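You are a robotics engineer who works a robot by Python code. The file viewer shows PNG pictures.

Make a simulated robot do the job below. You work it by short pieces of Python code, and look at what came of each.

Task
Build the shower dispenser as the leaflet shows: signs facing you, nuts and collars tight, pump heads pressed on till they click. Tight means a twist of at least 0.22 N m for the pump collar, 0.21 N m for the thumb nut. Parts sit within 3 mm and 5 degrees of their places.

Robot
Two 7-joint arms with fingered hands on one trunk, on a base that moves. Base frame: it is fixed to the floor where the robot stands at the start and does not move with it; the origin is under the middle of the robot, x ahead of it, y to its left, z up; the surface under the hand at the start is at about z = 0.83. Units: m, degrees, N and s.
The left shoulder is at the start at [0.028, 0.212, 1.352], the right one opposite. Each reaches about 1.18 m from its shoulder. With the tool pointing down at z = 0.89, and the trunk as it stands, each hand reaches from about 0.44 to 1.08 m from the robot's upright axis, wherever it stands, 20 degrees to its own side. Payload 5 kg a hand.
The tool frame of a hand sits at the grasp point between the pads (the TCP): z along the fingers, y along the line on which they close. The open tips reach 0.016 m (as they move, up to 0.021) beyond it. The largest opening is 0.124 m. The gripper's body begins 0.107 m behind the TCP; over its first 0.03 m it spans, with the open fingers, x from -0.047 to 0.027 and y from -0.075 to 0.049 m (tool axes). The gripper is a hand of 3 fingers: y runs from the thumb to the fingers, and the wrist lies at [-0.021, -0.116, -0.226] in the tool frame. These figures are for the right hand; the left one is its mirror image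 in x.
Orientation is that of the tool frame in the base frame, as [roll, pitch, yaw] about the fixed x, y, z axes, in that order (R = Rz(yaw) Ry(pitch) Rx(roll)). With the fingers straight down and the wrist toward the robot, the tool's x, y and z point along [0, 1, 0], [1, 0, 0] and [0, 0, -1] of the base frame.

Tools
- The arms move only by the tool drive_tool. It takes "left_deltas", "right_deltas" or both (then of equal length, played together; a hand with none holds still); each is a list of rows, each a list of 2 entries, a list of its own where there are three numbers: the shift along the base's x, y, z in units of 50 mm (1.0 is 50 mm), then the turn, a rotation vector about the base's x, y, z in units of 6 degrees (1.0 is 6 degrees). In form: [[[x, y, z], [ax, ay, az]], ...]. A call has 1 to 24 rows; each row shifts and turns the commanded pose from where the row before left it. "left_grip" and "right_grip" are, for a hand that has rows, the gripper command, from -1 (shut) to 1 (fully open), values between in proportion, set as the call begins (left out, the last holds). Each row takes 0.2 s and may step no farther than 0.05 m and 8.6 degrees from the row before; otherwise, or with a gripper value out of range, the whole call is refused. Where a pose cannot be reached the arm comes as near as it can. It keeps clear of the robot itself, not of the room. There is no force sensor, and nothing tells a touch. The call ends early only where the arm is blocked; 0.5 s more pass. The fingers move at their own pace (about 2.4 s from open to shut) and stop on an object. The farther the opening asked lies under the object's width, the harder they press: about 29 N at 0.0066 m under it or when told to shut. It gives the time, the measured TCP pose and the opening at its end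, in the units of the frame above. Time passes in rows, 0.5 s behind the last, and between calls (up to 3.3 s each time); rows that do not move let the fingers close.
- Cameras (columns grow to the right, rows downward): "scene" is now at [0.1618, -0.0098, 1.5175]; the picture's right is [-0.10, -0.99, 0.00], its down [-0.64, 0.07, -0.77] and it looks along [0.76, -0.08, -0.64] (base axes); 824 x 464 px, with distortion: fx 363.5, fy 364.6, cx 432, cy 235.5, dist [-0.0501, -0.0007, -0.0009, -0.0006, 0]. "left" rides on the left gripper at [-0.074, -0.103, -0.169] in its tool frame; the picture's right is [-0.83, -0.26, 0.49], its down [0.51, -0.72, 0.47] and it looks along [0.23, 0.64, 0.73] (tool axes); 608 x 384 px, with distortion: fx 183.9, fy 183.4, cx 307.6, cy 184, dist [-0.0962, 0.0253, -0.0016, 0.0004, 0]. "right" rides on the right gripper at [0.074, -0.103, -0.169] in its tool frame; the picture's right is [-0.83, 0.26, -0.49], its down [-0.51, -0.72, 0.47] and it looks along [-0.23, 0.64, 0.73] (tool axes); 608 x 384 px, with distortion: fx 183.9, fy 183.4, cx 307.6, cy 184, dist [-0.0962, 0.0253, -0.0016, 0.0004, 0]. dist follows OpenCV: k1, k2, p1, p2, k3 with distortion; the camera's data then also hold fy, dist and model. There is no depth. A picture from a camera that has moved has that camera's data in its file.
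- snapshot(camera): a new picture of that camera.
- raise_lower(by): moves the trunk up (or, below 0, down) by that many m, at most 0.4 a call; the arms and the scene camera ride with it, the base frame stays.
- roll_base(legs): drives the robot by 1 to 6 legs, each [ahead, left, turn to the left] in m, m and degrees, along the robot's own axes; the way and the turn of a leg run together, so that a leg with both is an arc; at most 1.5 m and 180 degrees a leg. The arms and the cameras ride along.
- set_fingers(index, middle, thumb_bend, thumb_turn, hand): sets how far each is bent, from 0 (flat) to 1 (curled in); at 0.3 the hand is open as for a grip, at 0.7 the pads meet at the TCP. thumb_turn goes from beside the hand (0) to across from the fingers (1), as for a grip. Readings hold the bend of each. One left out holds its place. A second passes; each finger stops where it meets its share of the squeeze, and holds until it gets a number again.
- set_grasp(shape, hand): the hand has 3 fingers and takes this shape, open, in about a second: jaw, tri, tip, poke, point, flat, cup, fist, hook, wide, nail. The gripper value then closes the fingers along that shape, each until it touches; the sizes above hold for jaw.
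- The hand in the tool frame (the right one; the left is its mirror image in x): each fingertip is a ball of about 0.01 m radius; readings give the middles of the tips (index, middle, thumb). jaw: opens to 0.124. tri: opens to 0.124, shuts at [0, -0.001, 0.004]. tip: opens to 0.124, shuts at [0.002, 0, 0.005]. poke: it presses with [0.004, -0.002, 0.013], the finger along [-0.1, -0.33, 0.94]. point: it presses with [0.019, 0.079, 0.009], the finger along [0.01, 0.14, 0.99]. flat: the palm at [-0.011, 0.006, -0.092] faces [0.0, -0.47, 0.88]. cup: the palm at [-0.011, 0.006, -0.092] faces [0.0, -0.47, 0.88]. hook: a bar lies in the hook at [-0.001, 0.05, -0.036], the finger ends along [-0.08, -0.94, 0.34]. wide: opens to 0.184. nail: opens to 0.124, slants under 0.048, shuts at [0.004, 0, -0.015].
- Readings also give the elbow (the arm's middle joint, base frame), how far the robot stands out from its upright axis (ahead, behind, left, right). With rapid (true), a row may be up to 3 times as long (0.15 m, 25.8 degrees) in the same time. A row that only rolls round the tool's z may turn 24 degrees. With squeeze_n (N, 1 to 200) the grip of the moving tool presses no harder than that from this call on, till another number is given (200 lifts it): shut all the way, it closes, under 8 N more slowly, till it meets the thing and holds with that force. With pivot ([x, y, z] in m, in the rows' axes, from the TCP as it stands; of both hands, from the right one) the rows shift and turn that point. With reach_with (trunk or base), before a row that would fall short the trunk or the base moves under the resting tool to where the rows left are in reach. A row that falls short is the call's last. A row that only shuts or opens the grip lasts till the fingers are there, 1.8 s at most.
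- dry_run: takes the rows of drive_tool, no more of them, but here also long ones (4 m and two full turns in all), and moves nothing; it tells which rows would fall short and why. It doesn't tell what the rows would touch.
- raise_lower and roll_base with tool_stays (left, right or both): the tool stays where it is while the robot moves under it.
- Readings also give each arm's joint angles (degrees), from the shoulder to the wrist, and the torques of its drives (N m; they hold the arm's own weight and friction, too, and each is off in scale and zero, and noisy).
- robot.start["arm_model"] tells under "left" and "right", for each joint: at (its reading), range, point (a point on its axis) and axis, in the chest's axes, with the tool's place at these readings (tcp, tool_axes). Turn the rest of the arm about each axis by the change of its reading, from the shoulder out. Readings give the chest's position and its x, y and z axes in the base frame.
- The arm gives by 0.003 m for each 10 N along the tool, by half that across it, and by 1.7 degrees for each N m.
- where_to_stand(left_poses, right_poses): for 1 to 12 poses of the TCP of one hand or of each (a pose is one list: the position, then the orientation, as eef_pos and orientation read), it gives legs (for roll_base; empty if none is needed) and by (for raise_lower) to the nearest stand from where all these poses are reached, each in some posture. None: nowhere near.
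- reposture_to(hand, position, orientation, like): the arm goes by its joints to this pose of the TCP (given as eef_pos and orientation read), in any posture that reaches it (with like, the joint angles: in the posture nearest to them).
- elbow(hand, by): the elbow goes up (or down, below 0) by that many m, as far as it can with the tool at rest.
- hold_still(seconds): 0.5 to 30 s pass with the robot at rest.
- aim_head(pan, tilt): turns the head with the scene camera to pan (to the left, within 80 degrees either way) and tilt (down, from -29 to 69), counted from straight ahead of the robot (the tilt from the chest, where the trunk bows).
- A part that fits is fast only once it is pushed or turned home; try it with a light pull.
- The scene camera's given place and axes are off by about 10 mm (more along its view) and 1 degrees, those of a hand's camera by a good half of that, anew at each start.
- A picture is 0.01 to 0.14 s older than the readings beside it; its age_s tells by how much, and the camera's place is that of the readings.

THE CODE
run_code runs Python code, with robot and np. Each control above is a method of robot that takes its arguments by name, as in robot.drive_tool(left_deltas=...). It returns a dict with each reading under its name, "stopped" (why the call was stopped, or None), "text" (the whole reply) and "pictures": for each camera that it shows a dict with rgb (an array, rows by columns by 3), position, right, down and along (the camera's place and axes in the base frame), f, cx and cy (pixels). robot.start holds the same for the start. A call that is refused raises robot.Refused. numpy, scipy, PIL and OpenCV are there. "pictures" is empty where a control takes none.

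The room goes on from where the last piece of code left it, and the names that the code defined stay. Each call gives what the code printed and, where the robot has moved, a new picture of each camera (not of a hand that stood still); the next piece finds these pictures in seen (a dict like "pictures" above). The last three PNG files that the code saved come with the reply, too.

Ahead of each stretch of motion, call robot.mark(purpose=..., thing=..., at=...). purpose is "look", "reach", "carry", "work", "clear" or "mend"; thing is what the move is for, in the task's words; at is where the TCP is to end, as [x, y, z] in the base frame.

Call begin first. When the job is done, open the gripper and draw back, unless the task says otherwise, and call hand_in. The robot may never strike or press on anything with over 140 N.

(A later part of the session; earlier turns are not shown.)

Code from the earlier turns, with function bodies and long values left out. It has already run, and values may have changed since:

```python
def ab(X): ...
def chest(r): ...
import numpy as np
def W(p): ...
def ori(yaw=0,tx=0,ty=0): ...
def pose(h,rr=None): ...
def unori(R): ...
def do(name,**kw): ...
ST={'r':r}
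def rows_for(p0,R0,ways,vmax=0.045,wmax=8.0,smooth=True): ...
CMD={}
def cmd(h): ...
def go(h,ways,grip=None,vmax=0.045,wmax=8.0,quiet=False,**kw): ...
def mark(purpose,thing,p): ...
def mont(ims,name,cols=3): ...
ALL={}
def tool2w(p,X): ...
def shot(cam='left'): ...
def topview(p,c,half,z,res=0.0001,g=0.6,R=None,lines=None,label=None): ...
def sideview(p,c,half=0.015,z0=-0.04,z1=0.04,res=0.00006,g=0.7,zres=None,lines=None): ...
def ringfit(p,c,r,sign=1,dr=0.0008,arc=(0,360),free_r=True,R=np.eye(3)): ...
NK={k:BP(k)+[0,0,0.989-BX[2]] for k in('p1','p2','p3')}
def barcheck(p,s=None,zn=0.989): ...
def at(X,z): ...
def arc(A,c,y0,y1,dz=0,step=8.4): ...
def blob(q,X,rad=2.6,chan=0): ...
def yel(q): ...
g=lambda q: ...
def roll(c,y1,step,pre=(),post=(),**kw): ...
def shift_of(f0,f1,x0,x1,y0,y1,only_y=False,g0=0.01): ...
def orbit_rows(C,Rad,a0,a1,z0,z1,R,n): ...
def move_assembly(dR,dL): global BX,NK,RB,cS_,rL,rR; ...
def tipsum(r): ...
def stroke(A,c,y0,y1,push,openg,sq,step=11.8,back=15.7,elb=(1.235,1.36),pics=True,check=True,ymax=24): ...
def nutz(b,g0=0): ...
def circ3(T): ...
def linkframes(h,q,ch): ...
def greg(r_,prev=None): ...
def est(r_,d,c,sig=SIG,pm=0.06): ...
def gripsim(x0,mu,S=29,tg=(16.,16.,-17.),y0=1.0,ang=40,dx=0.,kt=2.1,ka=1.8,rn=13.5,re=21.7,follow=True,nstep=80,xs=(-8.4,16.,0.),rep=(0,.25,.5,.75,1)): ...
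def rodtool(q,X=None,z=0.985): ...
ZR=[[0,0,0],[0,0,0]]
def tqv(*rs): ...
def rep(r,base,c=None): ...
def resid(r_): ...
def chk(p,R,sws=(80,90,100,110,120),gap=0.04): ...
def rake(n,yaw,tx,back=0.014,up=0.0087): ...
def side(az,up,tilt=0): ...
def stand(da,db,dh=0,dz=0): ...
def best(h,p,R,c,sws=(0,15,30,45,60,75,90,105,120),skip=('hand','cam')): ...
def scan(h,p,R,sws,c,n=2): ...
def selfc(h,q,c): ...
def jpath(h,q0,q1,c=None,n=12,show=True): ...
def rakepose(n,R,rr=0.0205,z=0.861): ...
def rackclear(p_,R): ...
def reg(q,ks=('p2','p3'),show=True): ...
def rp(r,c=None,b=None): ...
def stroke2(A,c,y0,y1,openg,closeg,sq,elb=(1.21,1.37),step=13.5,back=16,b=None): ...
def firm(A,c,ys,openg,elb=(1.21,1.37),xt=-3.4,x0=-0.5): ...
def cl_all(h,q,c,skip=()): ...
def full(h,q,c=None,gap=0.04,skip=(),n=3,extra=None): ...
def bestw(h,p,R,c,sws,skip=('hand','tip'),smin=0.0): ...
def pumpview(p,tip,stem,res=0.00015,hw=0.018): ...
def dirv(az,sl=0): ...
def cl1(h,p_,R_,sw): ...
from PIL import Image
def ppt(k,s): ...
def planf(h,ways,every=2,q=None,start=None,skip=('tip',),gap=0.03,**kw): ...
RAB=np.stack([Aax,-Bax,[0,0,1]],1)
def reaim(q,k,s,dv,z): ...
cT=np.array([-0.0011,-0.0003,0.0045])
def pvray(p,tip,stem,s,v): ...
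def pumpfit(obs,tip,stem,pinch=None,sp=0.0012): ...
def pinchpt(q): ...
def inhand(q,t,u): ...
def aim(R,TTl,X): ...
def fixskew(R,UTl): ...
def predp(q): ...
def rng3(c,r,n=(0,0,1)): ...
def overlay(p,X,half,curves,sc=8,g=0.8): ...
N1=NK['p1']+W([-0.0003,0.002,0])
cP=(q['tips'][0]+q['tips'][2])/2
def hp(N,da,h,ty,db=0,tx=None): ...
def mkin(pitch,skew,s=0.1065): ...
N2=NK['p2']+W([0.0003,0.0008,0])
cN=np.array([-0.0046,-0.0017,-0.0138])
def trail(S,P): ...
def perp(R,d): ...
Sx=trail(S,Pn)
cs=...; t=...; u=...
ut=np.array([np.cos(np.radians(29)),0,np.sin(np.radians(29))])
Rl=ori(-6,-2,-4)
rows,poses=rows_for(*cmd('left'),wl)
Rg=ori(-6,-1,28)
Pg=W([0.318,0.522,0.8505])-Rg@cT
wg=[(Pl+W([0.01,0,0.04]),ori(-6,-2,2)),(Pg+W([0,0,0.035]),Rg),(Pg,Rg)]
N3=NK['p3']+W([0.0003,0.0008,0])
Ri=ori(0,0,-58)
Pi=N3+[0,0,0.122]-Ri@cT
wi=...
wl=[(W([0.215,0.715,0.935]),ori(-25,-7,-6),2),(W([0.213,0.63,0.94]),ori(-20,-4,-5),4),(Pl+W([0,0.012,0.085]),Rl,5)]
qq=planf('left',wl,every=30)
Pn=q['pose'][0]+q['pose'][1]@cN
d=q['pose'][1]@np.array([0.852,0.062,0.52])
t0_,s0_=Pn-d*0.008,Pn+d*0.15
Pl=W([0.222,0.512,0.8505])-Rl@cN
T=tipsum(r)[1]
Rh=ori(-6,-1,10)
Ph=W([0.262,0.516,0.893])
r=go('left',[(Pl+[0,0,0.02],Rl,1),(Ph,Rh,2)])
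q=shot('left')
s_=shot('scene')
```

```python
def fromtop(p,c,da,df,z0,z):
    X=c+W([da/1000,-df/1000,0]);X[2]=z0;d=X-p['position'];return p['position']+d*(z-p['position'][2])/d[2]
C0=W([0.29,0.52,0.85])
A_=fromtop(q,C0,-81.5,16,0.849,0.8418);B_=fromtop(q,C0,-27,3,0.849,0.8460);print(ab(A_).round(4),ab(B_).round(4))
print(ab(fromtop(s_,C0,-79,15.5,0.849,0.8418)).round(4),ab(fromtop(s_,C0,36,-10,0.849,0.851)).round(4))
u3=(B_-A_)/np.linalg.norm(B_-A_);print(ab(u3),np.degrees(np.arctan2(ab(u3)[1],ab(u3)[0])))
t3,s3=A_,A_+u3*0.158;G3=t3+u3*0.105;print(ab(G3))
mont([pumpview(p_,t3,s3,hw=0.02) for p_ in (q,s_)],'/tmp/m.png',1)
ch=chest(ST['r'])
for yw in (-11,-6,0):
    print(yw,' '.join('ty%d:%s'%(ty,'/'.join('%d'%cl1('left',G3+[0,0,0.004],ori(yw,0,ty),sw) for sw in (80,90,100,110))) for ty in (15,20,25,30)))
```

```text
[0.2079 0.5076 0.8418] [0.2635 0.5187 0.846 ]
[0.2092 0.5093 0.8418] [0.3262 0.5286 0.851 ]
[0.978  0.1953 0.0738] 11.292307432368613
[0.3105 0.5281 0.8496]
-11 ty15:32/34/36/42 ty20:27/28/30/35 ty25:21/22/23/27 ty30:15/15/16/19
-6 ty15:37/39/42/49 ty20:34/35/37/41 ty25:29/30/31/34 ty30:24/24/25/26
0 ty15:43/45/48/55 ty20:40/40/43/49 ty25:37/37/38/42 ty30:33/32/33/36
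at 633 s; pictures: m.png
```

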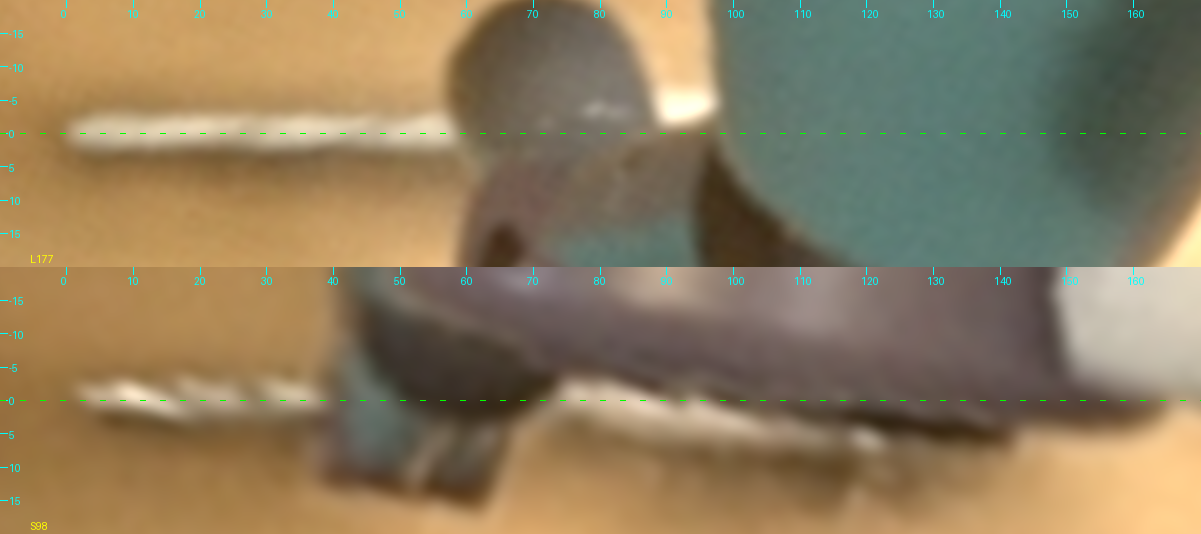

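```python
Rg=ori(-7,-1.5,25);Pg=at(t3+u3*0.1052,0.8500)-Rg@cT+W([0,0.0018,0])
mark('reach','pump',Pg)
r=do('set_grasp',shape='tip',hand='left')
wg=[(Pg+W([0,0,0.03]),Rg,5),(Pg+[0,0,0.009],Rg,3),(Pg,Rg,2)]
qq=planf('left',wg,every=30)
r=go('left',wg,grip=-0.52)
q=shot('left');print('balls',ab(tool2w(q,r['left_fingertips'][0])).round(4),ab(tool2w(q,r['left_fingertips'][2])).round(4),est(r,resid(r),cT),tipsum(r)[1].round(1).tolist())
Image.fromarray(pumpview(q,t3,s3,hw=0.03)).save('/tmp/m.png')
```

```text
0 [0.272 0.519 0.891] [-6. -1. 13.] sw 84 j4 33 [(0.061, 'leaflet', 'fore'), (0.124, 'rack', 'hand')]
9 [0.314 0.53  0.854] [-7. -1. 25.] sw 84 j4 36 [(0.027, 'leaflet', 'fore'), (0.075, 'leaflet', 'neck')]
rows 10 worst (0.027, 'leaflet', 'fore')
t 636.5 stop None | left tcp [0.314  0.5283 0.8544] ori [-6.2 -1.2 25.2] gap 0.0317 sw 84 q [ 75.   35.2 -94.4 108.3  24.1 -47.   93.6] tq [33.54, 0.42, 17.72, 6.53, -0.85, -0.01, 0.18] (0.028, 'leaflet', 'fore')
   err mm [ 0.4 -2.2  0.8] deg [ 0.35 -0.17  0.75]
balls [0.3084 0.5464 0.8518] [0.3145 0.5024 0.8512] F tool [1.2 1.9 3.3] Mz cw 0.10 +-0.08 chi 3.3 [[-1.4, 19.3, 3.9], [12.4, -5.2, -58.6], [-0.3, -25.1, 3.1]]
at 637 s; pictures: scene, left, m.png
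```

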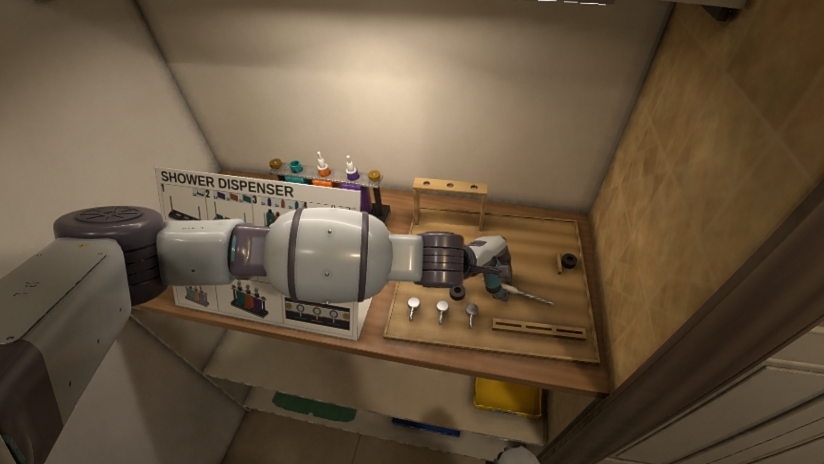

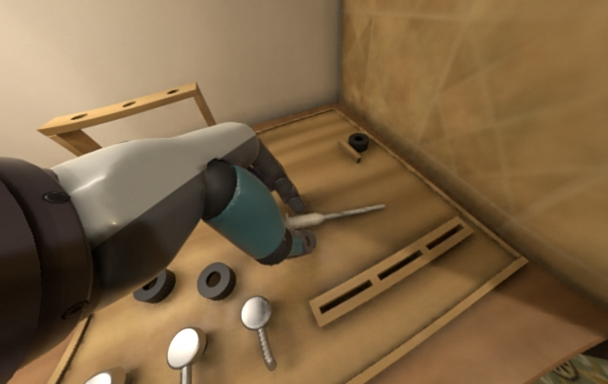

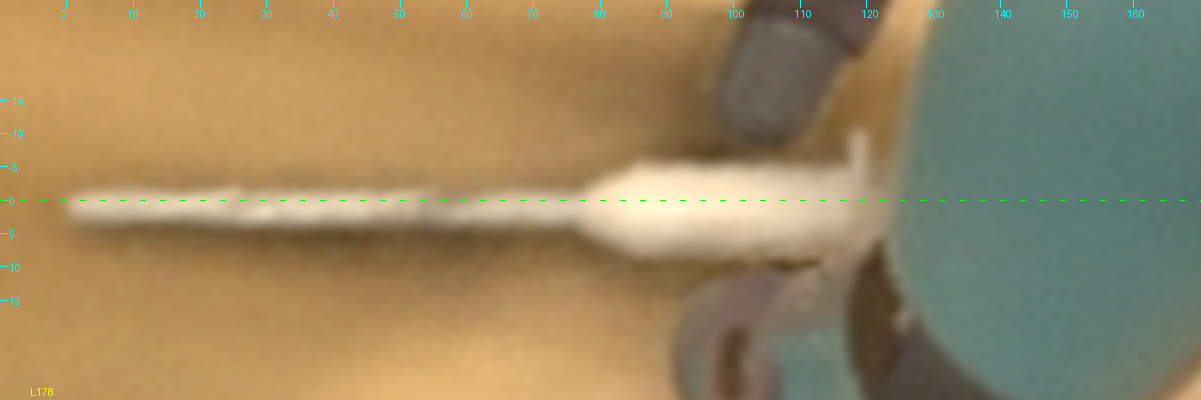

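```python
def mkin2(pitch,skew,s=0.1058):
    d=np.array([-np.cos(np.radians(pitch))*np.cos(np.radians(skew)),np.sin(np.radians(skew)),np.sin(np.radians(pitch))*np.cos(np.radians(skew))]);return cP+d*s,-d
TT,UT=mkin2(29.3,-3.5)
P1=Pg+W([0,0.0005,-0.0017])
Re=fixskew(ori(0,0,-57),UT);print(unori(Re),ab(Re@UT));Pe=aim(Re,TT,N3+[0,0,0.018])
wi=[(P1+[0,0,0.008],Rg,1),(P1+W([0.003,0.003,0.03]),Rg,1),(W([0.35,0.55,0.95]),ori(-4,0,14)),(W([0.46,0.595,1.04]),ori(0,0,-12)),(W([0.66,0.635,1.105]),ori(0,-2,-46)),(Pe+W([-0.02,-0.03,0.008]),Re),(Pe,Re,2)]
qq=planf('left',wi,every=2,start=(P1,Rg))
rows,poses=rows_for(P1,Rg,wi);print([ab(p_+R_@TT).round(3).tolist() for p_,R_ in poses])
```

```text
[ -0.      -3.5073 -57.    ] [0.0644 0.     0.9979]
0 [0.314 0.531 0.86 ] [-7. -1. 25.] sw 84 j4 36 [(0.03, 'leaflet', 'fore'), (0.076, 'leaflet', 'neck')]
2 [0.333 0.542 0.916] [-6. -1. 20.] sw 86 j4 32 [(0.05, 'leaflet', 'fore'), (0.088, 'rack', 'hand')]
4 [0.377 0.561 0.972] [-3.  0.  8.] sw 90 j4 30 [(0.08, 'leaflet', 'fore'), (0.108, 'rack', 'hand')]
6 [0.432 0.584 1.018] [-1.  0. -6.] sw 93 j4 31 [(0.104, 'upshelf', 'fore'), (0.114, 'upshelf', 'drum')]
8 [0.5   0.603 1.053] [  0.  -0. -19.] sw 97 j6 29 [(0.079, 'upshelf', 'fore'), (0.084, 'upshelf', 'drum')]
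10 [0.58  0.619 1.079] [  0.  -1. -32.] sw 101 j6 24 [(0.068, 'leaflet', 'tip'), (0.069, 'upshelf', 'fore')]
12 [0.66  0.635 1.105] [  0.  -2. -46.] sw 105 j6 20 [(0.062, 'upshelf', 'fore'), (0.065, 'upshelf', 'drum')]
14 [0.738 0.649 1.115] [  0.  -3. -51.] sw 107 j6 23 [(0.062, 'leaflet', 'cam'), (0.063, 'upshelf', 'drum')]
16 [0.817 0.663 1.124] [ -0.  -4. -57.] sw 109 j6 27 [(0.053, 'leaflet', 'cam'), (0.064, 'upshelf', 'drum')]
18 [0.837 0.693 1.116] [ -0.  -4. -57.] sw 109 j3 29 [(0.047, 'upshelf', 'fore'), (0.056, 'upshelf', 'drum')]
rows 19 worst (0.03, 'leaflet', 'fore')
[[0.207, 0.51, 0.848], [0.21, 0.513, 0.87], [0.228, 0.523, 0.894], [0.247, 0.534, 0.918], [0.278, 0.547, 0.929], [0.311, 0.56, 0.94], [0.345, 0.574, 0.953], [0.38, 0.586, 0.966], [0.43, 0.595, 0.97], [0.48, 0.604, 0.975], [0.531, 0.613, 0.981], [0.583, 0.621, 0.989], [0.636, 0.63, 0.998], [0.68, 0.638, 1.002], [0.724, 0.646, 1.006], [0.769, 0.654, 1.01], [0.813, 0.661, 1.015], [0.823, 0.676, 1.011], [0.833, 0.691, 1.007]]
at 637 s; pictures: none, as the robot has not moved
```

```python
r=do('drive_tool',left_deltas=[[((P1-Pg)/0.05).tolist(),[0,0,0]],ZR,ZR,ZR],left_grip=-1,squeeze_n=5);CMD['left']=type(CMD['left'])((P1,Rg))
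T=tipsum(r)[1];print(r['clock'],r['left_finger_gap'],T.round(1).tolist(),pose('left')[0][2])
assert 27.5<T[0,1]-T[2,1]<34
mark('carry','pump',Pe)
r=go('left',wi);print(r['left_finger_gap'],tipsum(r)[1].round(1).tolist())
q=shot('left');s_=shot('scene');t0_,s0_=predp(q)
mont([pumpview(p_,t0_,s0_,hw=0.03) for p_ in (q,s_)],'/tmp/m.png',1)
reg(q,('p3',))
```

```text
637.9 0.0033 [[-2.8, 11.8, 5.7], [12.7, -4.0, -55.9], [-1.9, -19.1, 5.3]] 0.8555
t 642.2 stop None | left tcp [0.8356 0.6924 1.1153] ori [  0.3  -4.  -56.8] gap 0.0059 sw 109 q [ 114.7   47.4 -118.3   98.9   27.1  -83.9   44.7] tq [38.83, -6.05, 19.62, -2.36, -1.81, -0.9, 0.48] (0.047, 'upshelf', 'fore')
   err mm [-1.4 -0.7 -1.1] deg [-0.45 -0.19  0.27]
0.0059 [[-2.8, 12.2, 6.0], [12.4, -3.9, -65.2], [-1.0, -18.4, 3.8]]
   p3 [1.3 1.2 0. ] 9.1 0.49
at 642 s; pictures: scene, left, m.png
```

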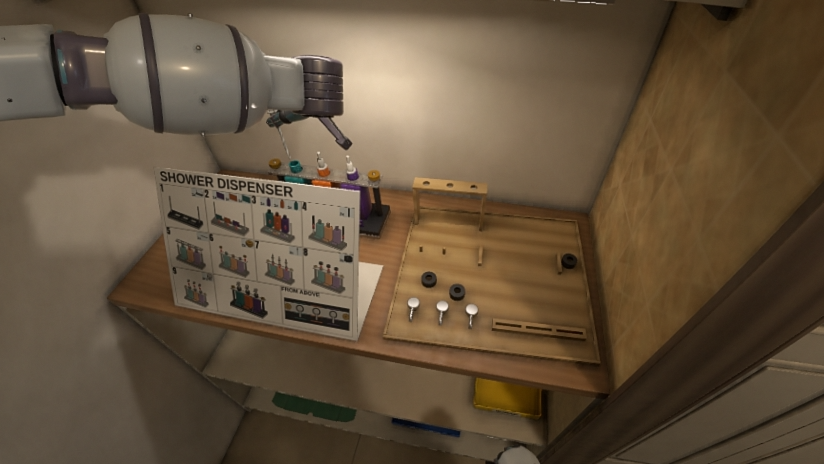

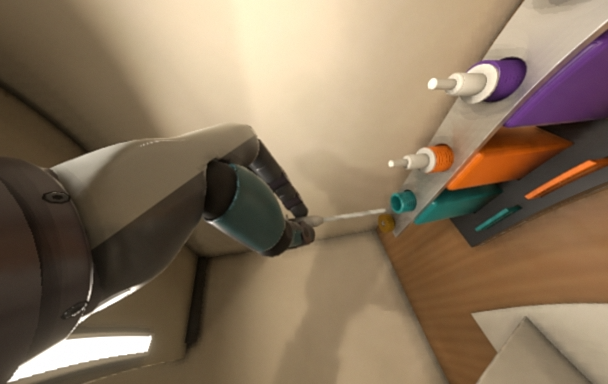

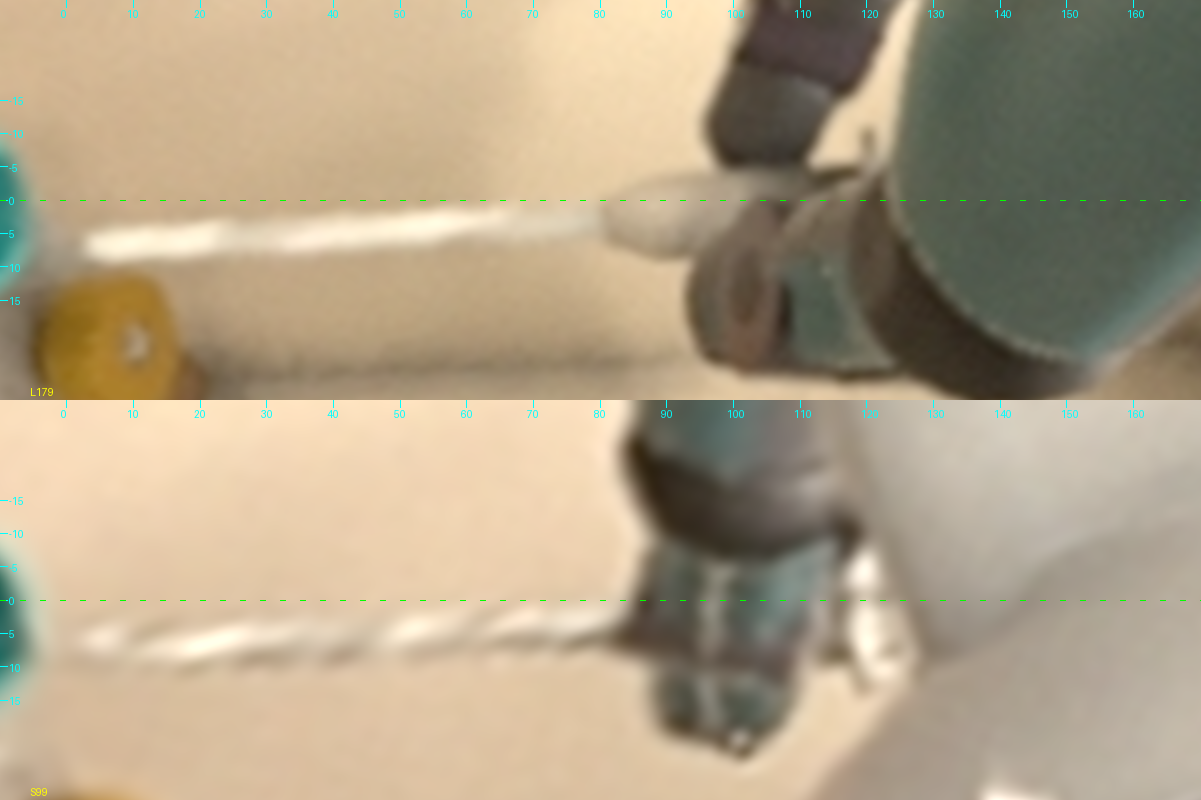

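```python
obs=[(q,0,2.7,6.8,.5),(q,50,52,4.3,.5),(q,82,83.5,2.6,.7),(q,119.6,120.3,1.2,.7),(s_,0,2,6.2,1.0),(s_,50,51,5,1.0),(s_,119.6,120.3,2.5,1.2)]
for sp in (0.001,0.002):
    t,u,cs=pumpfit(obs,t0_,s0_,pinchpt(q),sp=sp);print(ab(t-N3).round(4),ab(u).round(3),cs);TT,UT=inhand(q,t,u)
print(ab(q['position']))
c1=ringfit(q,N3,0.0088,sign=1,dr=0.001)[0];c2=ringfit(s_,N3,0.0088,sign=1,dr=0.0015)[0];print(ab(c1-N3)*1000,ab(c2-N3)*1000)
cv=[(rng3(N3,0.0088),(0,255,0)),(rng3(N3,0.012),(0,255,0)),([t-u*0.02,t+u*0.04],(255,0,0)),(rng3(t,0.00275,u),(0,255,255))]
mont([overlay(q,N3,30,cv,10),overlay(s_,N3,30,cv,10)],'/tmp/m.png',2)
```

```text
[ 0.0043 -0.0042  0.0158] [0.021 0.02  1.   ] 5.5
tip in tool [-89.3 -12.9  60.2] pinch s 103.9 axis-pinch [ 0.6 -0.5  0.8] pitch 148.2 skew -5.1
[ 0.0044 -0.0041  0.0157] [0.027 0.023 0.999] 4.2
tip in tool [-89.4 -12.8  60.4] pinch s 104.0 axis-pinch [ 0.9 -0.2  1.4] pitch 148.6 skew -5.2
[0.658  0.5846 1.1312]
[0.9539 0.3404 0.    ] [1.8301 0.4845 0.    ]
at 642 s; pictures: m.png
```

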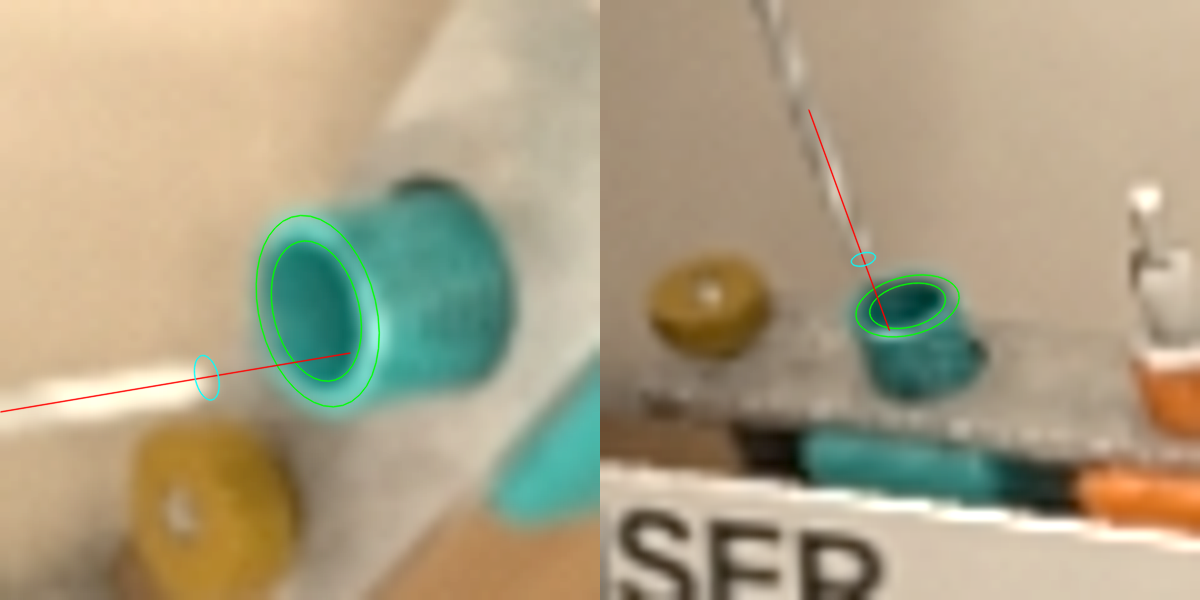

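```python
N3=NK['p3']+W([0.0014,0.0012,0]);err=pose('left')[0]-cmd('left')[0];dR=pose('left')[1]@cmd('left')[1].T
def thru(ty,s):
    R=fixskew(ori(0,0,ty),UT);Ra=dR@R;return (N3-Ra@(TT+UT*s/1000)-err*0.7,R)
wb=[thru(-57,-6)+(2,),thru(-56.5,10)+(2,),thru(-54.5,45)+(2,),thru(-53,72)+(2,),thru(-52,86.5)+(2,)]
print([np.round(unori(w[1]),1) for w in wb],[(ab(w[0]+w[1]@cP-N3)*1000).round(1) for w in wb]);planf('left',wb,every=3)
mark('work','pump',wb[-1][0])
r=go('left',wb);print(r['left_finger_gap'],tipsum(r)[1].round(1).tolist())
q=shot('left');s_=shot('scene')
mont([overlay(s_,N3,40,[],8),overlay(q,N3,40,[],8)],'/tmp/m.png',2)
```

```text
[array([  0. ,  -5.2, -57. ]), array([  0. ,  -5.2, -56.5]), array([  0. ,  -5.2, -54.5]), array([  0. ,  -5.3, -53. ]), array([  0. ,  -5.3, -52. ])] [array([  2.7,   0.8, 111.5]), array([ 3. ,  1. , 95.5]), array([ 3.7,  1.2, 60.5]), array([ 2.6,  1.4, 33.5]), array([ 1.4,  1.5, 19.1])]
0 [0.835 0.694 1.11 ] [  0.  -4. -57.] sw 110 j3 29 [(0.05, 'upshelf', 'fore'), (0.064, 'upshelf', 'drum')]
3 [0.834 0.694 1.088] [  0.  -5. -57.] sw 110 j3 28 [(0.058, 'leaflet', 'cam'), (0.061, 'upshelf', 'fore')]
6 [0.835 0.695 1.04 ] [ -0.  -5. -54.] sw 111 j3 28 [(0.061, 'leaflet', 'cam'), (0.061, 'leaflet', 'drum')]
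9 [0.833 0.695 1.012] [  0.  -5. -52.] sw 111 j3 28 [(0.042, 'leaflet', 'drum'), (0.048, 'leaflet', 'neck')]
rows 10 worst (0.042, 'leaflet', 'drum')
t 644.7 stop None | left tcp [0.8315 0.693  1.009 ] ori [  0.3  -5.7 -51.8] gap 0.0059 sw 111 q [ 106.4   46.5 -118.4   95.5   22.3  -78.6   54.1] tq [41.24, -3.05, 19.5, 0.01, -1.66, -1.06, 0.41] (0.025, 'leaflet', 'wrist')
   err mm [-1.5 -1.9 -3.1] deg [-0.4  -0.24  0.24]
0.0059 [[-2.8, 12.2, 6.0], [12.4, -3.9, -65.2], [-1.0, -18.4, 3.8]]
at 645 s; pictures: scene, left, m.png
```

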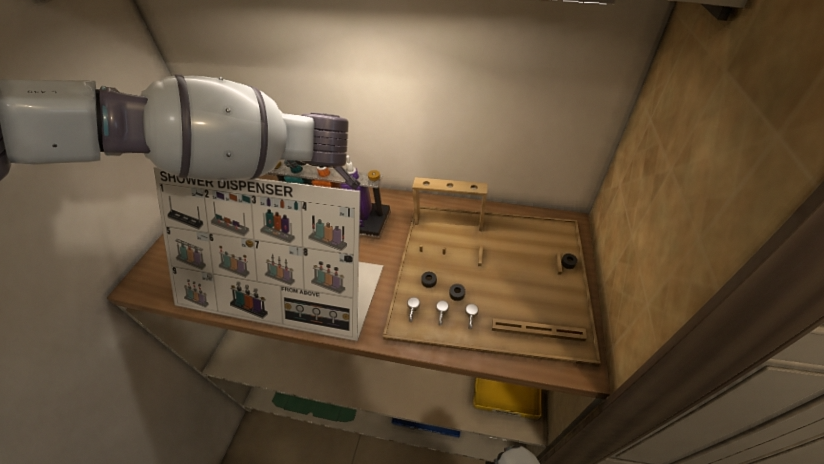

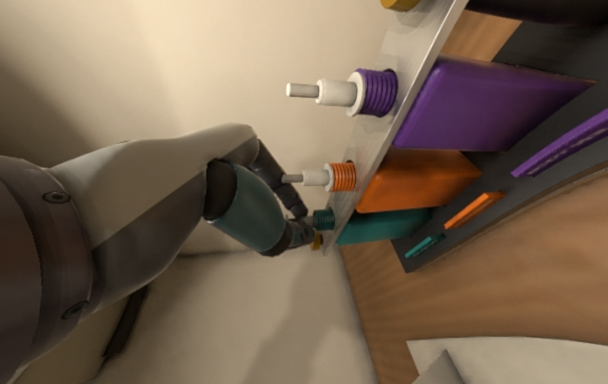

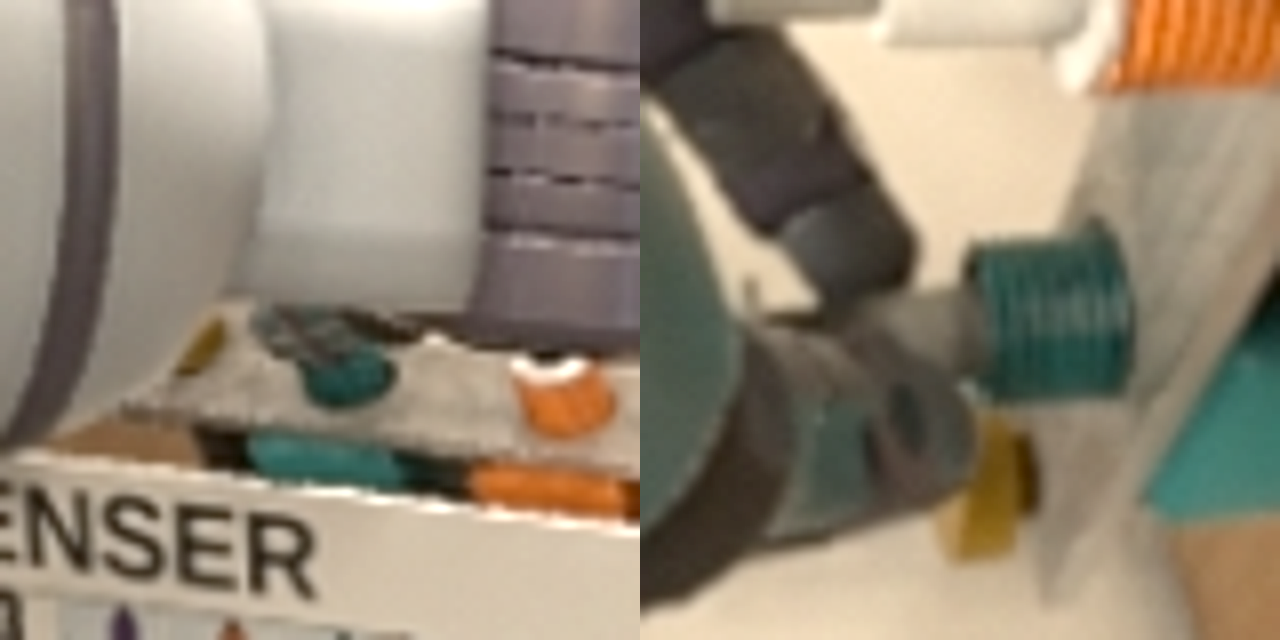

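```python
mark('clear','pump',wb[-1][0])
r=do('drive_tool',left_deltas=[ZR],left_grip=-0.5);print(r['clock'],r['left_finger_gap'])
q=shot('left');QS=q;print(q['name'],ab(q['position']))
mont([sideview(q,N_,half=0.02,z0=-0.025,z1=0.045,res=0.0001,zres=0.0001) for N_ in (N1,N2,N3)],'/tmp/m.png',3)
```

```text
646.3 0.0317
L181 [0.6569 0.5839 1.0389]
at 646 s; pictures: scene, left, m.png
```

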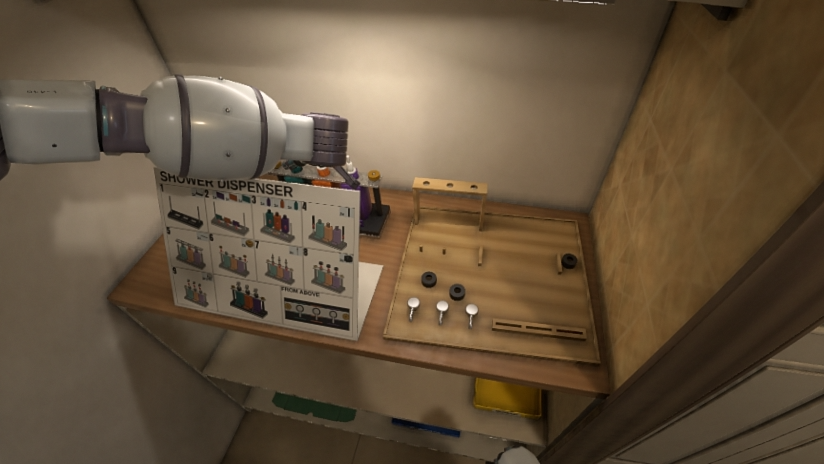

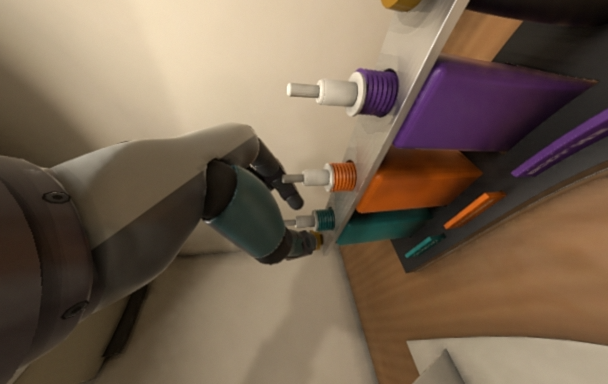

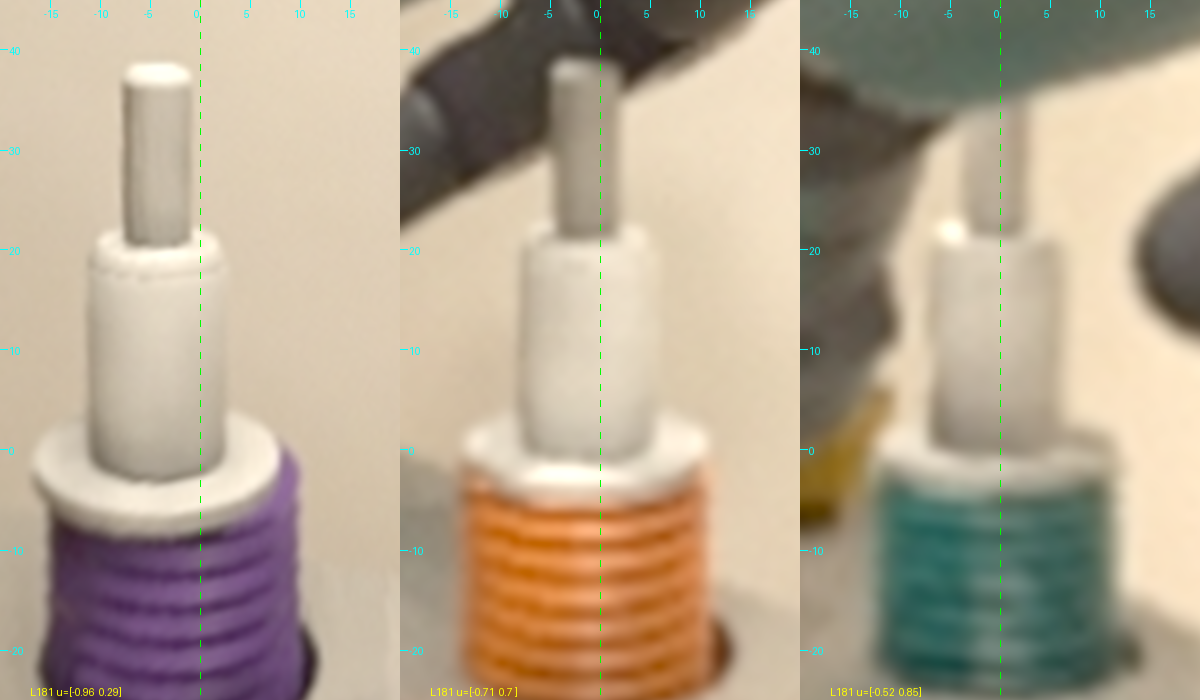

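```python
ch=chest(ST['r'])
for nk in ('p1','p2','p3'):
  for z in (1.048,0.992):
    for sw in (85,105):
        print(nk,z,'sw',sw,' '.join('%d:%d'%(yw,cl1('left',at(NK[nk],z),ori(yw),sw)) for yw in (-150,-130,-110,-90,-70,-50,-25,0,25,50,75,90,105)))
COL={1:W([0.4785,0.5218,0.853]),2:W([0.4128,0.5002,0.853]),3:W([0.1705,0.6281,0.853])}
for k,C in COL.items():
    for sw in (85,105):
        print('col',k,'sw',sw,' '.join('%d:%d'%(yw,cl1('left',at(C,0.855),ori(yw),sw)) for yw in (-45,-30,-15,0,15,30,45,60,75,90)))
```

```text
p1 1.048 sw 85 -150:-99 -130:-10 -110:-3 -90:3 -70:15 -50:29 -25:33 0:26 25:24 50:23 75:15 90:-99 105:-99
p1 1.048 sw 105 -150:-30 -130:-29 -110:-25 -90:-19 -70:-6 -50:14 -25:31 0:25 25:24 50:17 75:-10 90:-16 105:-26
p1 0.992 sw 85 -150:-99 -130:-9 -110:21 -90:49 -70:58 -50:60 -25:60 0:66 25:63 50:59 75:59 90:-99 105:-99
p1 0.992 sw 105 -150:-29 -130:-8 -110:15 -90:18 -70:30 -50:45 -25:60 0:72 25:64 50:46 75:26 90:16 105:7
p2 1.048 sw 85 -150:-99 -130:-10 -110:-4 -90:2 -70:18 -50:27 -25:34 0:28 25:24 50:23 75:20 90:-99 105:-99
p2 1.048 sw 105 -150:-99 -130:-27 -110:-22 -90:-18 -70:-1 -50:20 -25:34 0:26 25:24 50:22 75:-1 90:-16 105:-21
p2 0.992 sw 85 -150:-99 -130:-10 -110:22 -90:48 -70:59 -50:58 -25:58 0:69 25:63 50:60 75:58 90:31 105:-99
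p2 0.992 sw 105 -150:-99 -130:-11 -110:18 -90:21 -70:33 -50:50 -25:58 0:70 25:63 50:52 75:31 90:21 105:6
p3 1.048 sw 85 -150:-99 -130:-99 -110:-6 -90:1 -70:17 -50:26 -25:32 0:30 25:24 50:23 75:23 90:9 105:-99
p3 1.048 sw 105 -150:-99 -130:-99 -110:-20 -90:-16 -70:1 -50:20 -25:32 0:28 25:24 50:23 75:2 90:-11 105:-20
p3 0.992 sw 85 -150:-99 -130:-99 -110:17 -90:46 -70:58 -50:57 -25:57 0:69 25:62 50:62 75:59 90:29 105:-99
p3 0.992 sw 105 -150:-99 -130:-99 -110:16 -90:25 -70:36 -50:53 -25:57 0:69 25:62 50:59 75:36 90:24 105:4
col 1 sw 85 -45:1 -30:14 -15:33 0:52 15:56 30:49 45:40 60:31 75:-99 90:-99
col 1 sw 105 -45:0 -30:14 -15:33 0:52 15:58 30:53 45:47 60:40 75:37 90:34
col 2 sw 85 -45:41 -30:55 -15:62 0:65 15:64 30:62 45:57 60:58 75:-99 90:-99
col 2 sw 105 -45:45 -30:57 -15:64 0:69 15:70 30:72 45:70 60:75 75:76 90:76
col 3 sw 85 -45:3 -30:10 -15:0 0:-31 15:-56 30:-60 45:-60 60:-60 75:-60 90:-99
col 3 sw 105 -45:3 -30:10 -15:-1 0:-31 15:-56 30:-60 45:-60 60:-60 75:-99 90:-99
at 646 s; pictures: none, as the robot has not moved
```

```python
for k,ns in ((3,('L158','L159','L171','L172','L175')),(2,('L176','L177','L178')),(1,('L176','L177','L178'))):
    for n in ns:
        c_,r_,sc=ringfit(ALL[n],COL[k],0.0075,sign=0,dr=0.0012);print(k,n,ab(c_).round(4),round(r_*1000,1),round(sc,2),ab(ALL[n]['position']).round(2))
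mont([sideview(ALL[n],COL[k],half=0.025,z0=-0.035,z1=0.02,res=0.0001,zres=0.0001) for k,n in ((3,'L172'),(2,'L178'),(2,'L176'))]+[topview(ALL[n],COL[k],(0.025,0.0275),0.853,res=0.0001,R=RAB) for k,n in ((3,'L172'),(2,'L178'),(1,'L177'))],'/tmp/m.png',3)
```

```text
3 L158 [0.1707 0.6287 0.853 ] 7.2 1.18 [0.16 0.57 1.07]
3 L159 [0.1703 0.6297 0.853 ] 7.2 1.34 [0.14 0.56 1.02]
3 L171 [0.1701 0.6282 0.853 ] 7.3 1.28 [0.16 0.59 1.  ]
3 L172 [0.1705 0.6289 0.853 ] 7.4 1.29 [0.16 0.6  0.97]
3 L175 [0.1768 0.6276 0.853 ] -0.0 1.43 [0.19 0.59 1.04]
2 L176 [0.4124 0.4996 0.853 ] 5.4 1.55 [0.15 0.41 1.07]
2 L177 [0.4113 0.5004 0.853 ] 6.4 1.52 [0.23 0.4  1.06]
2 L178 [0.4113 0.4989 0.853 ] 7.1 1.41 [0.33 0.42 1.03]
1 L176 [0.4784 0.5214 0.853 ] 4.7 1.48 [0.15 0.41 1.07]
1 L177 [0.4775 0.5224 0.853 ] 5.7 1.75 [0.23 0.4  1.06]
1 L178 [0.4798 0.5167 0.853 ] 2.8 1.89 [0.33 0.42 1.03]
at 646 s; pictures: m.png
```

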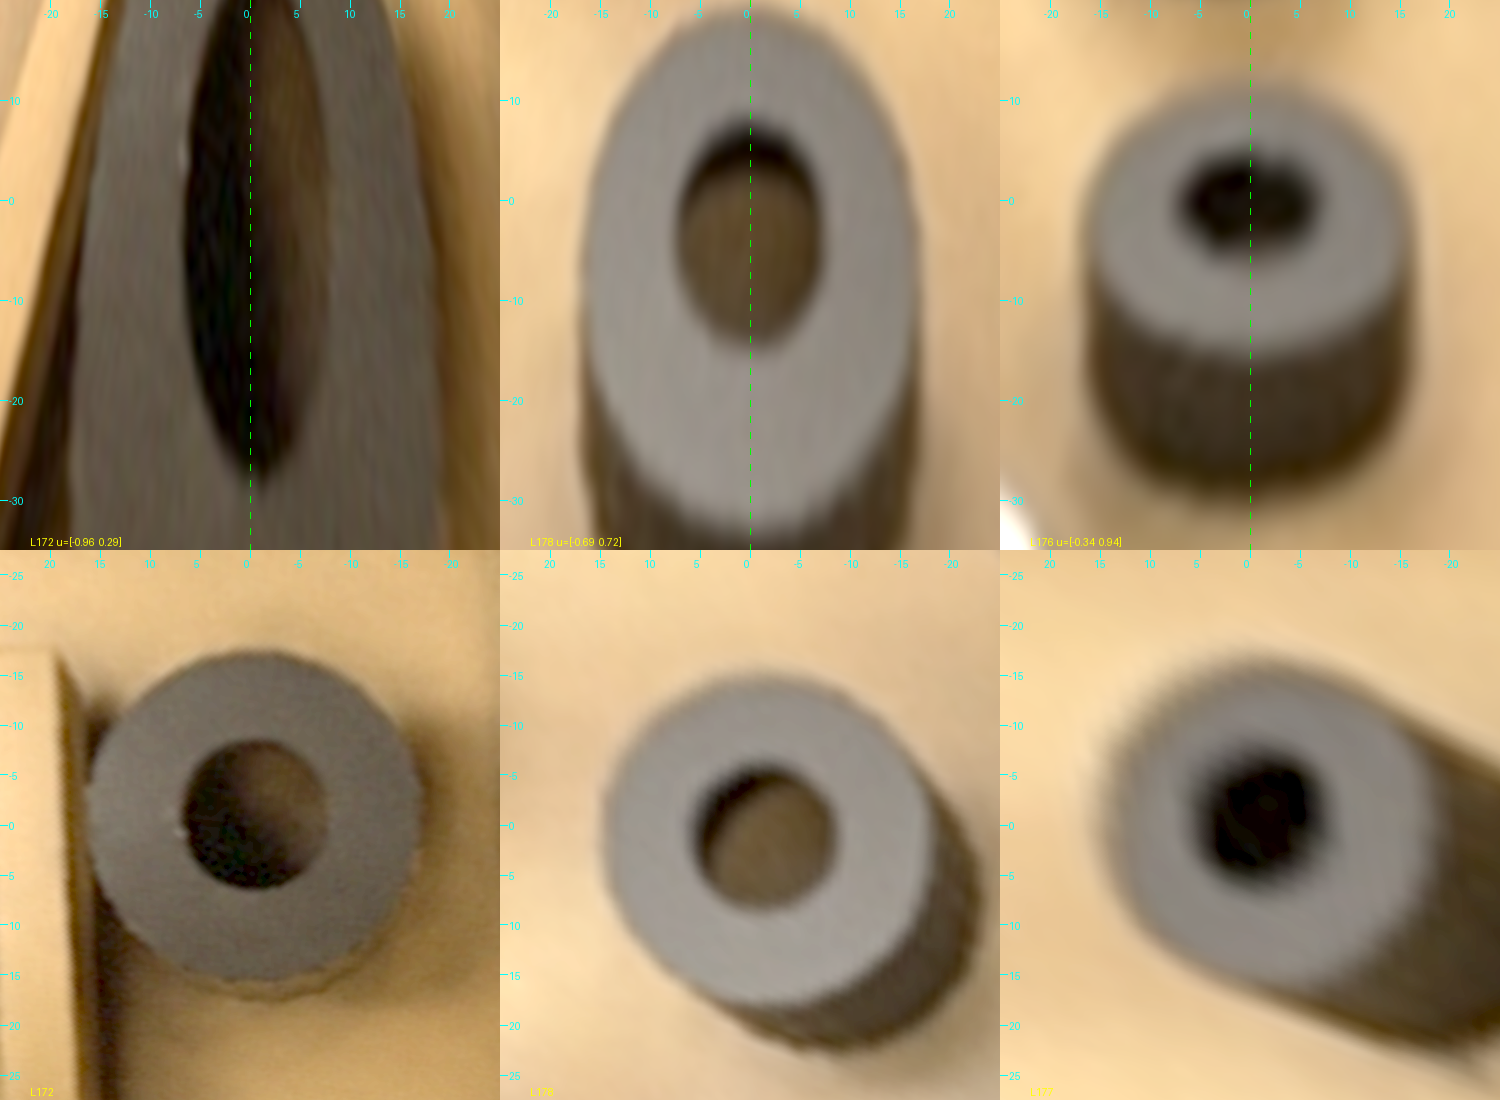

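```python
def tri_ring(ns,C,r=0.0165,arc=None):
    O=[];D=[]
    for n in ns:
        p=ALL[n];c_,r_,sc=ringfit(p,C,0.0074,sign=1,dr=0.0014,free_r=False);d=c_-p['position'];O.append(p['position']);D.append(d/np.linalg.norm(d))
    A_=sum(np.eye(3)-np.outer(d,d) for d in D);X=np.linalg.solve(A_,sum((np.eye(3)-np.outer(d,d))@o for o,d in zip(O,D)))
    return X,[round(np.linalg.norm(np.cross(X-o,d))*1000,1) for o,d in zip(O,D)]
for k,ns in ((2,('L176','L177','L178','L162','L163','L164','L165','L169')),(1,('L176','L177','L162','L163','L164','L165','L169','L170')),(3,('L158','L159','L171','L172','L174','L177'))):
    X,e=tri_ring(ns,COL[k]);print(k,ab(X).round(4),e)
cC=np.array([0.0005,0.0010,0.0045]);Rk=ori(20,-2,0);Pk=W([0.4780,0.5218,0.8502])-Rk@cC
pc,Rc=cmd('left');w1=[(pc+W([0.002,-0.002,0.048]),Rc,2)]
w2=[(W([0.66,0.65,1.06]),ori(5,-2,-26)),(W([0.50,0.585,1.02]),ori(15,-2,-6)),(Pk+W([-0.002,0.004,0.07]),Rk),(Pk+[0,0,0.028],Rk,2)]
qq=planf('left',w1+w2+[(Pk,Rk)],every=2,skip=(),gap=0.06)
```

```text
2 [0.4123 0.5003 0.8514] [np.float64(0.4), np.float64(0.8), np.float64(0.7), np.float64(0.3), np.float64(1.9), np.float64(1.1), np.float64(0.5), np.float64(1.2)]
1 [0.4789 0.5222 0.8526] [np.float64(1.3), np.float64(1.3), np.float64(0.8), np.float64(1.5), np.float64(1.1), np.float64(0.2), np.float64(1.5), np.float64(0.4)]
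3 [0.1705 0.6285 0.8528] [np.float64(0.3), np.float64(1.2), np.float64(0.4), np.float64(0.8), np.float64(1.9), np.float64(0.3)]
0 [0.834 0.694 1.036] [  0.  -5. -52.] sw 110 j3 29 [(0.059, 'leaflet', 'cam'), (0.061, 'leaflet', 'drum')]
2 [0.8   0.684 1.06 ] [  1.  -5. -47.] sw 107 j3 32 [(0.051, 'leaflet', 'cam'), (0.069, 'upshelf', 'fore')]
4 [0.73  0.667 1.06 ] [  3.  -4. -36.] sw 104 j6 33 [(0.063, 'leaflet', 'cam'), (0.063, 'upshelf', 'drum')]
6 [0.66 0.65 1.06] [  5.  -2. -26.] sw 101 j6 33 [(0.05, 'upshelf', 'drum'), (0.061, 'upshelf', 'fore')]
8 [0.58  0.617 1.04 ] [ 10.  -2. -16.] sw 98 j6 31 [(0.048, 'leaflet', 'hand'), (0.06, 'leaflet', 'tip')]
10 [0.5   0.585 1.02 ] [15. -2. -6.] sw 95 j6 29 [(0.075, 'leaflet', 'hand'), (0.099, 'leaflet', 'tip')]
12 [0.483 0.545 0.956] [18. -2. -2.] sw 94 j4 26 [(0.075, 'leaflet', 'hand'), (0.089, 'leaflet', 'fore')]
14 [0.476 0.523 0.904] [20. -2. -0.] sw 94 j4 26 [(0.077, 'leaflet', 'fore'), (0.079, 'leaflet', 'hand')]
16 [0.477 0.521 0.855] [20. -2. -0.] sw 95 j4 29 [(0.057, 'leaflet', 'fore'), (0.084, 'leaflet', 'cuff')]
rows 17 worst (0.047, 'leaflet', 'hand')
at 646 s; pictures: none, as the robot has not moved
```

```python
cC=np.array([0.0008,0.0016,0.0043]);Rk=ori(20,-2.8,0);Pk=W([0.4789,0.5222,0.8500])-Rk@cC
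w2=[(W([0.66,0.65,1.06]),ori(5,-2,-26)),(W([0.50,0.585,1.02]),ori(15,-2,-6)),(Pk+W([-0.002,0.004,0.07]),Rk),(Pk+[0,0,0.026],Rk,2)]
mark('clear','pump',w1[0][0]);r=go('left',w1,quiet=True)
mark('reach','pump collar',Pk)
r=do('set_grasp',shape='jaw',hand='left')
r=go('left',w2,grip=-0.27);T=tipsum(r)[1];print(T.round(1).tolist())
q=shot('left')
def colfit(q,C,show=True):
    c1,r1,s1=ringfit(q,C,0.0074,sign=1,dr=0.0012)
    t=q['pose'][1].T@(c1-q['pose'][0])*1000
    if show: print(q['name'],'hole',ab(c1).round(4),round(r1*1000,1),round(s1,2),'tool',t.round(1))
    return c1
c1=colfit(q,W([0.4789,0.5222,0.8528]))
Image.fromarray(topview(q,W([0.4789,0.5222,0.8528]),(0.04,0.04),0.8528,res=0.00012,R=RAB)).save('/tmp/t.png')
```

```text
t 651.7 stop None | left tcp [0.4748 0.5178 0.8788] ori [20.4 -3.   0.1] gap 0.0455 sw 94 q [  87.6   37.4 -105.6  116.8   27.2  -84.9  109.2] tq [34.54, -0.83, 18.4, 5.43, -1.31, -0.69, 0.35] (0.068, 'leaflet', 'fore')
   err mm [-2.7 -3.  -1.4] deg [-0.22 -0.02  0.4 ]
[[-7.9, 31.9, 5.1], [15.1, 32.7, 5.3], [-0.4, -33.6, 4.4]]
L182 hole [0.4791 0.5217 0.8528] 6.8 1.14 tool [ 1.6  3.2 25.8]
at 652 s; pictures: scene, left, t.png
```

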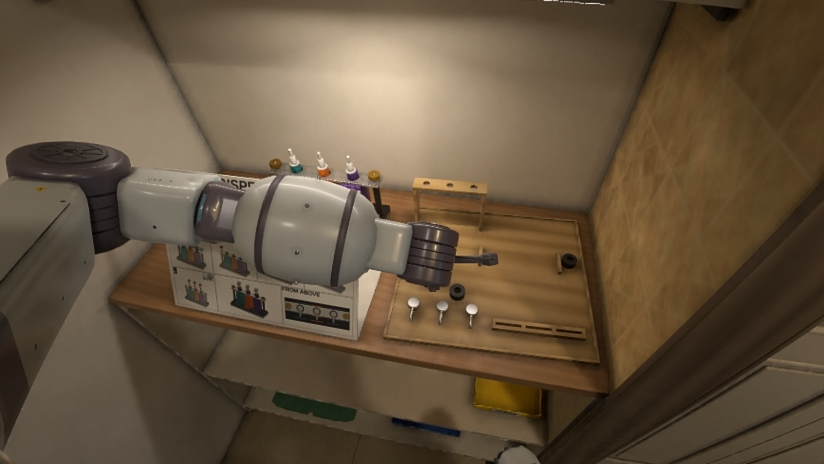

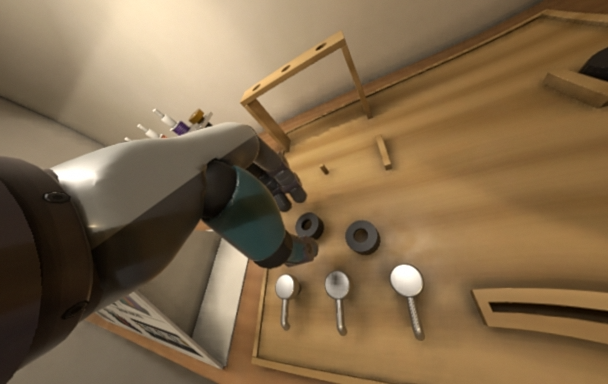

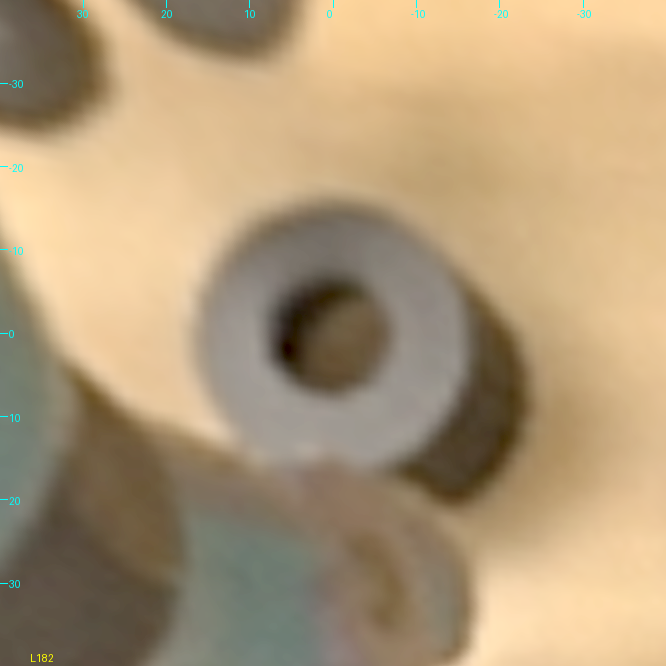

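```python
Ck=W([0.4791,0.5219,0.8500]);Pk=Ck-Rk@cC+W([0.0015,0.002,-0.0005])
r=go('left',[(Pk+[0,0,0.007],Rk,2),(Pk,Rk,2)])
q=shot('left');c1=colfit(q,at(Ck,0.8528));print('ball z',tool2w(q,np.array(r['left_fingertips']))[:,2].round(4),est(r,resid(r),cC))
```

```text
t 652.9 stop None | left tcp [0.4783 0.5209 0.8559] ori [20.5 -2.8  0.4] gap 0.0453 sw 95 q [  86.6   37.1 -106.6  114.8   26.1  -82.7  109.6] tq [30.57, 0.48, 15.1, 4.72, -0.65, -0.46, 0.3] (0.058, 'leaflet', 'fore')
   err mm [-1.  -1.6  2.2] deg [-0.14 -0.38  0.5 ]
L183 hole [0.4789 0.5217 0.8528] 6.8 1.13 tool [0.2 0.2 2.6]
ball z [0.8519 0.8516 0.8502] F tool [-0.3  0.1  7.1] Mz cw 0.01 +-0.08 chi 1.1
at 653 s; pictures: scene, left
```

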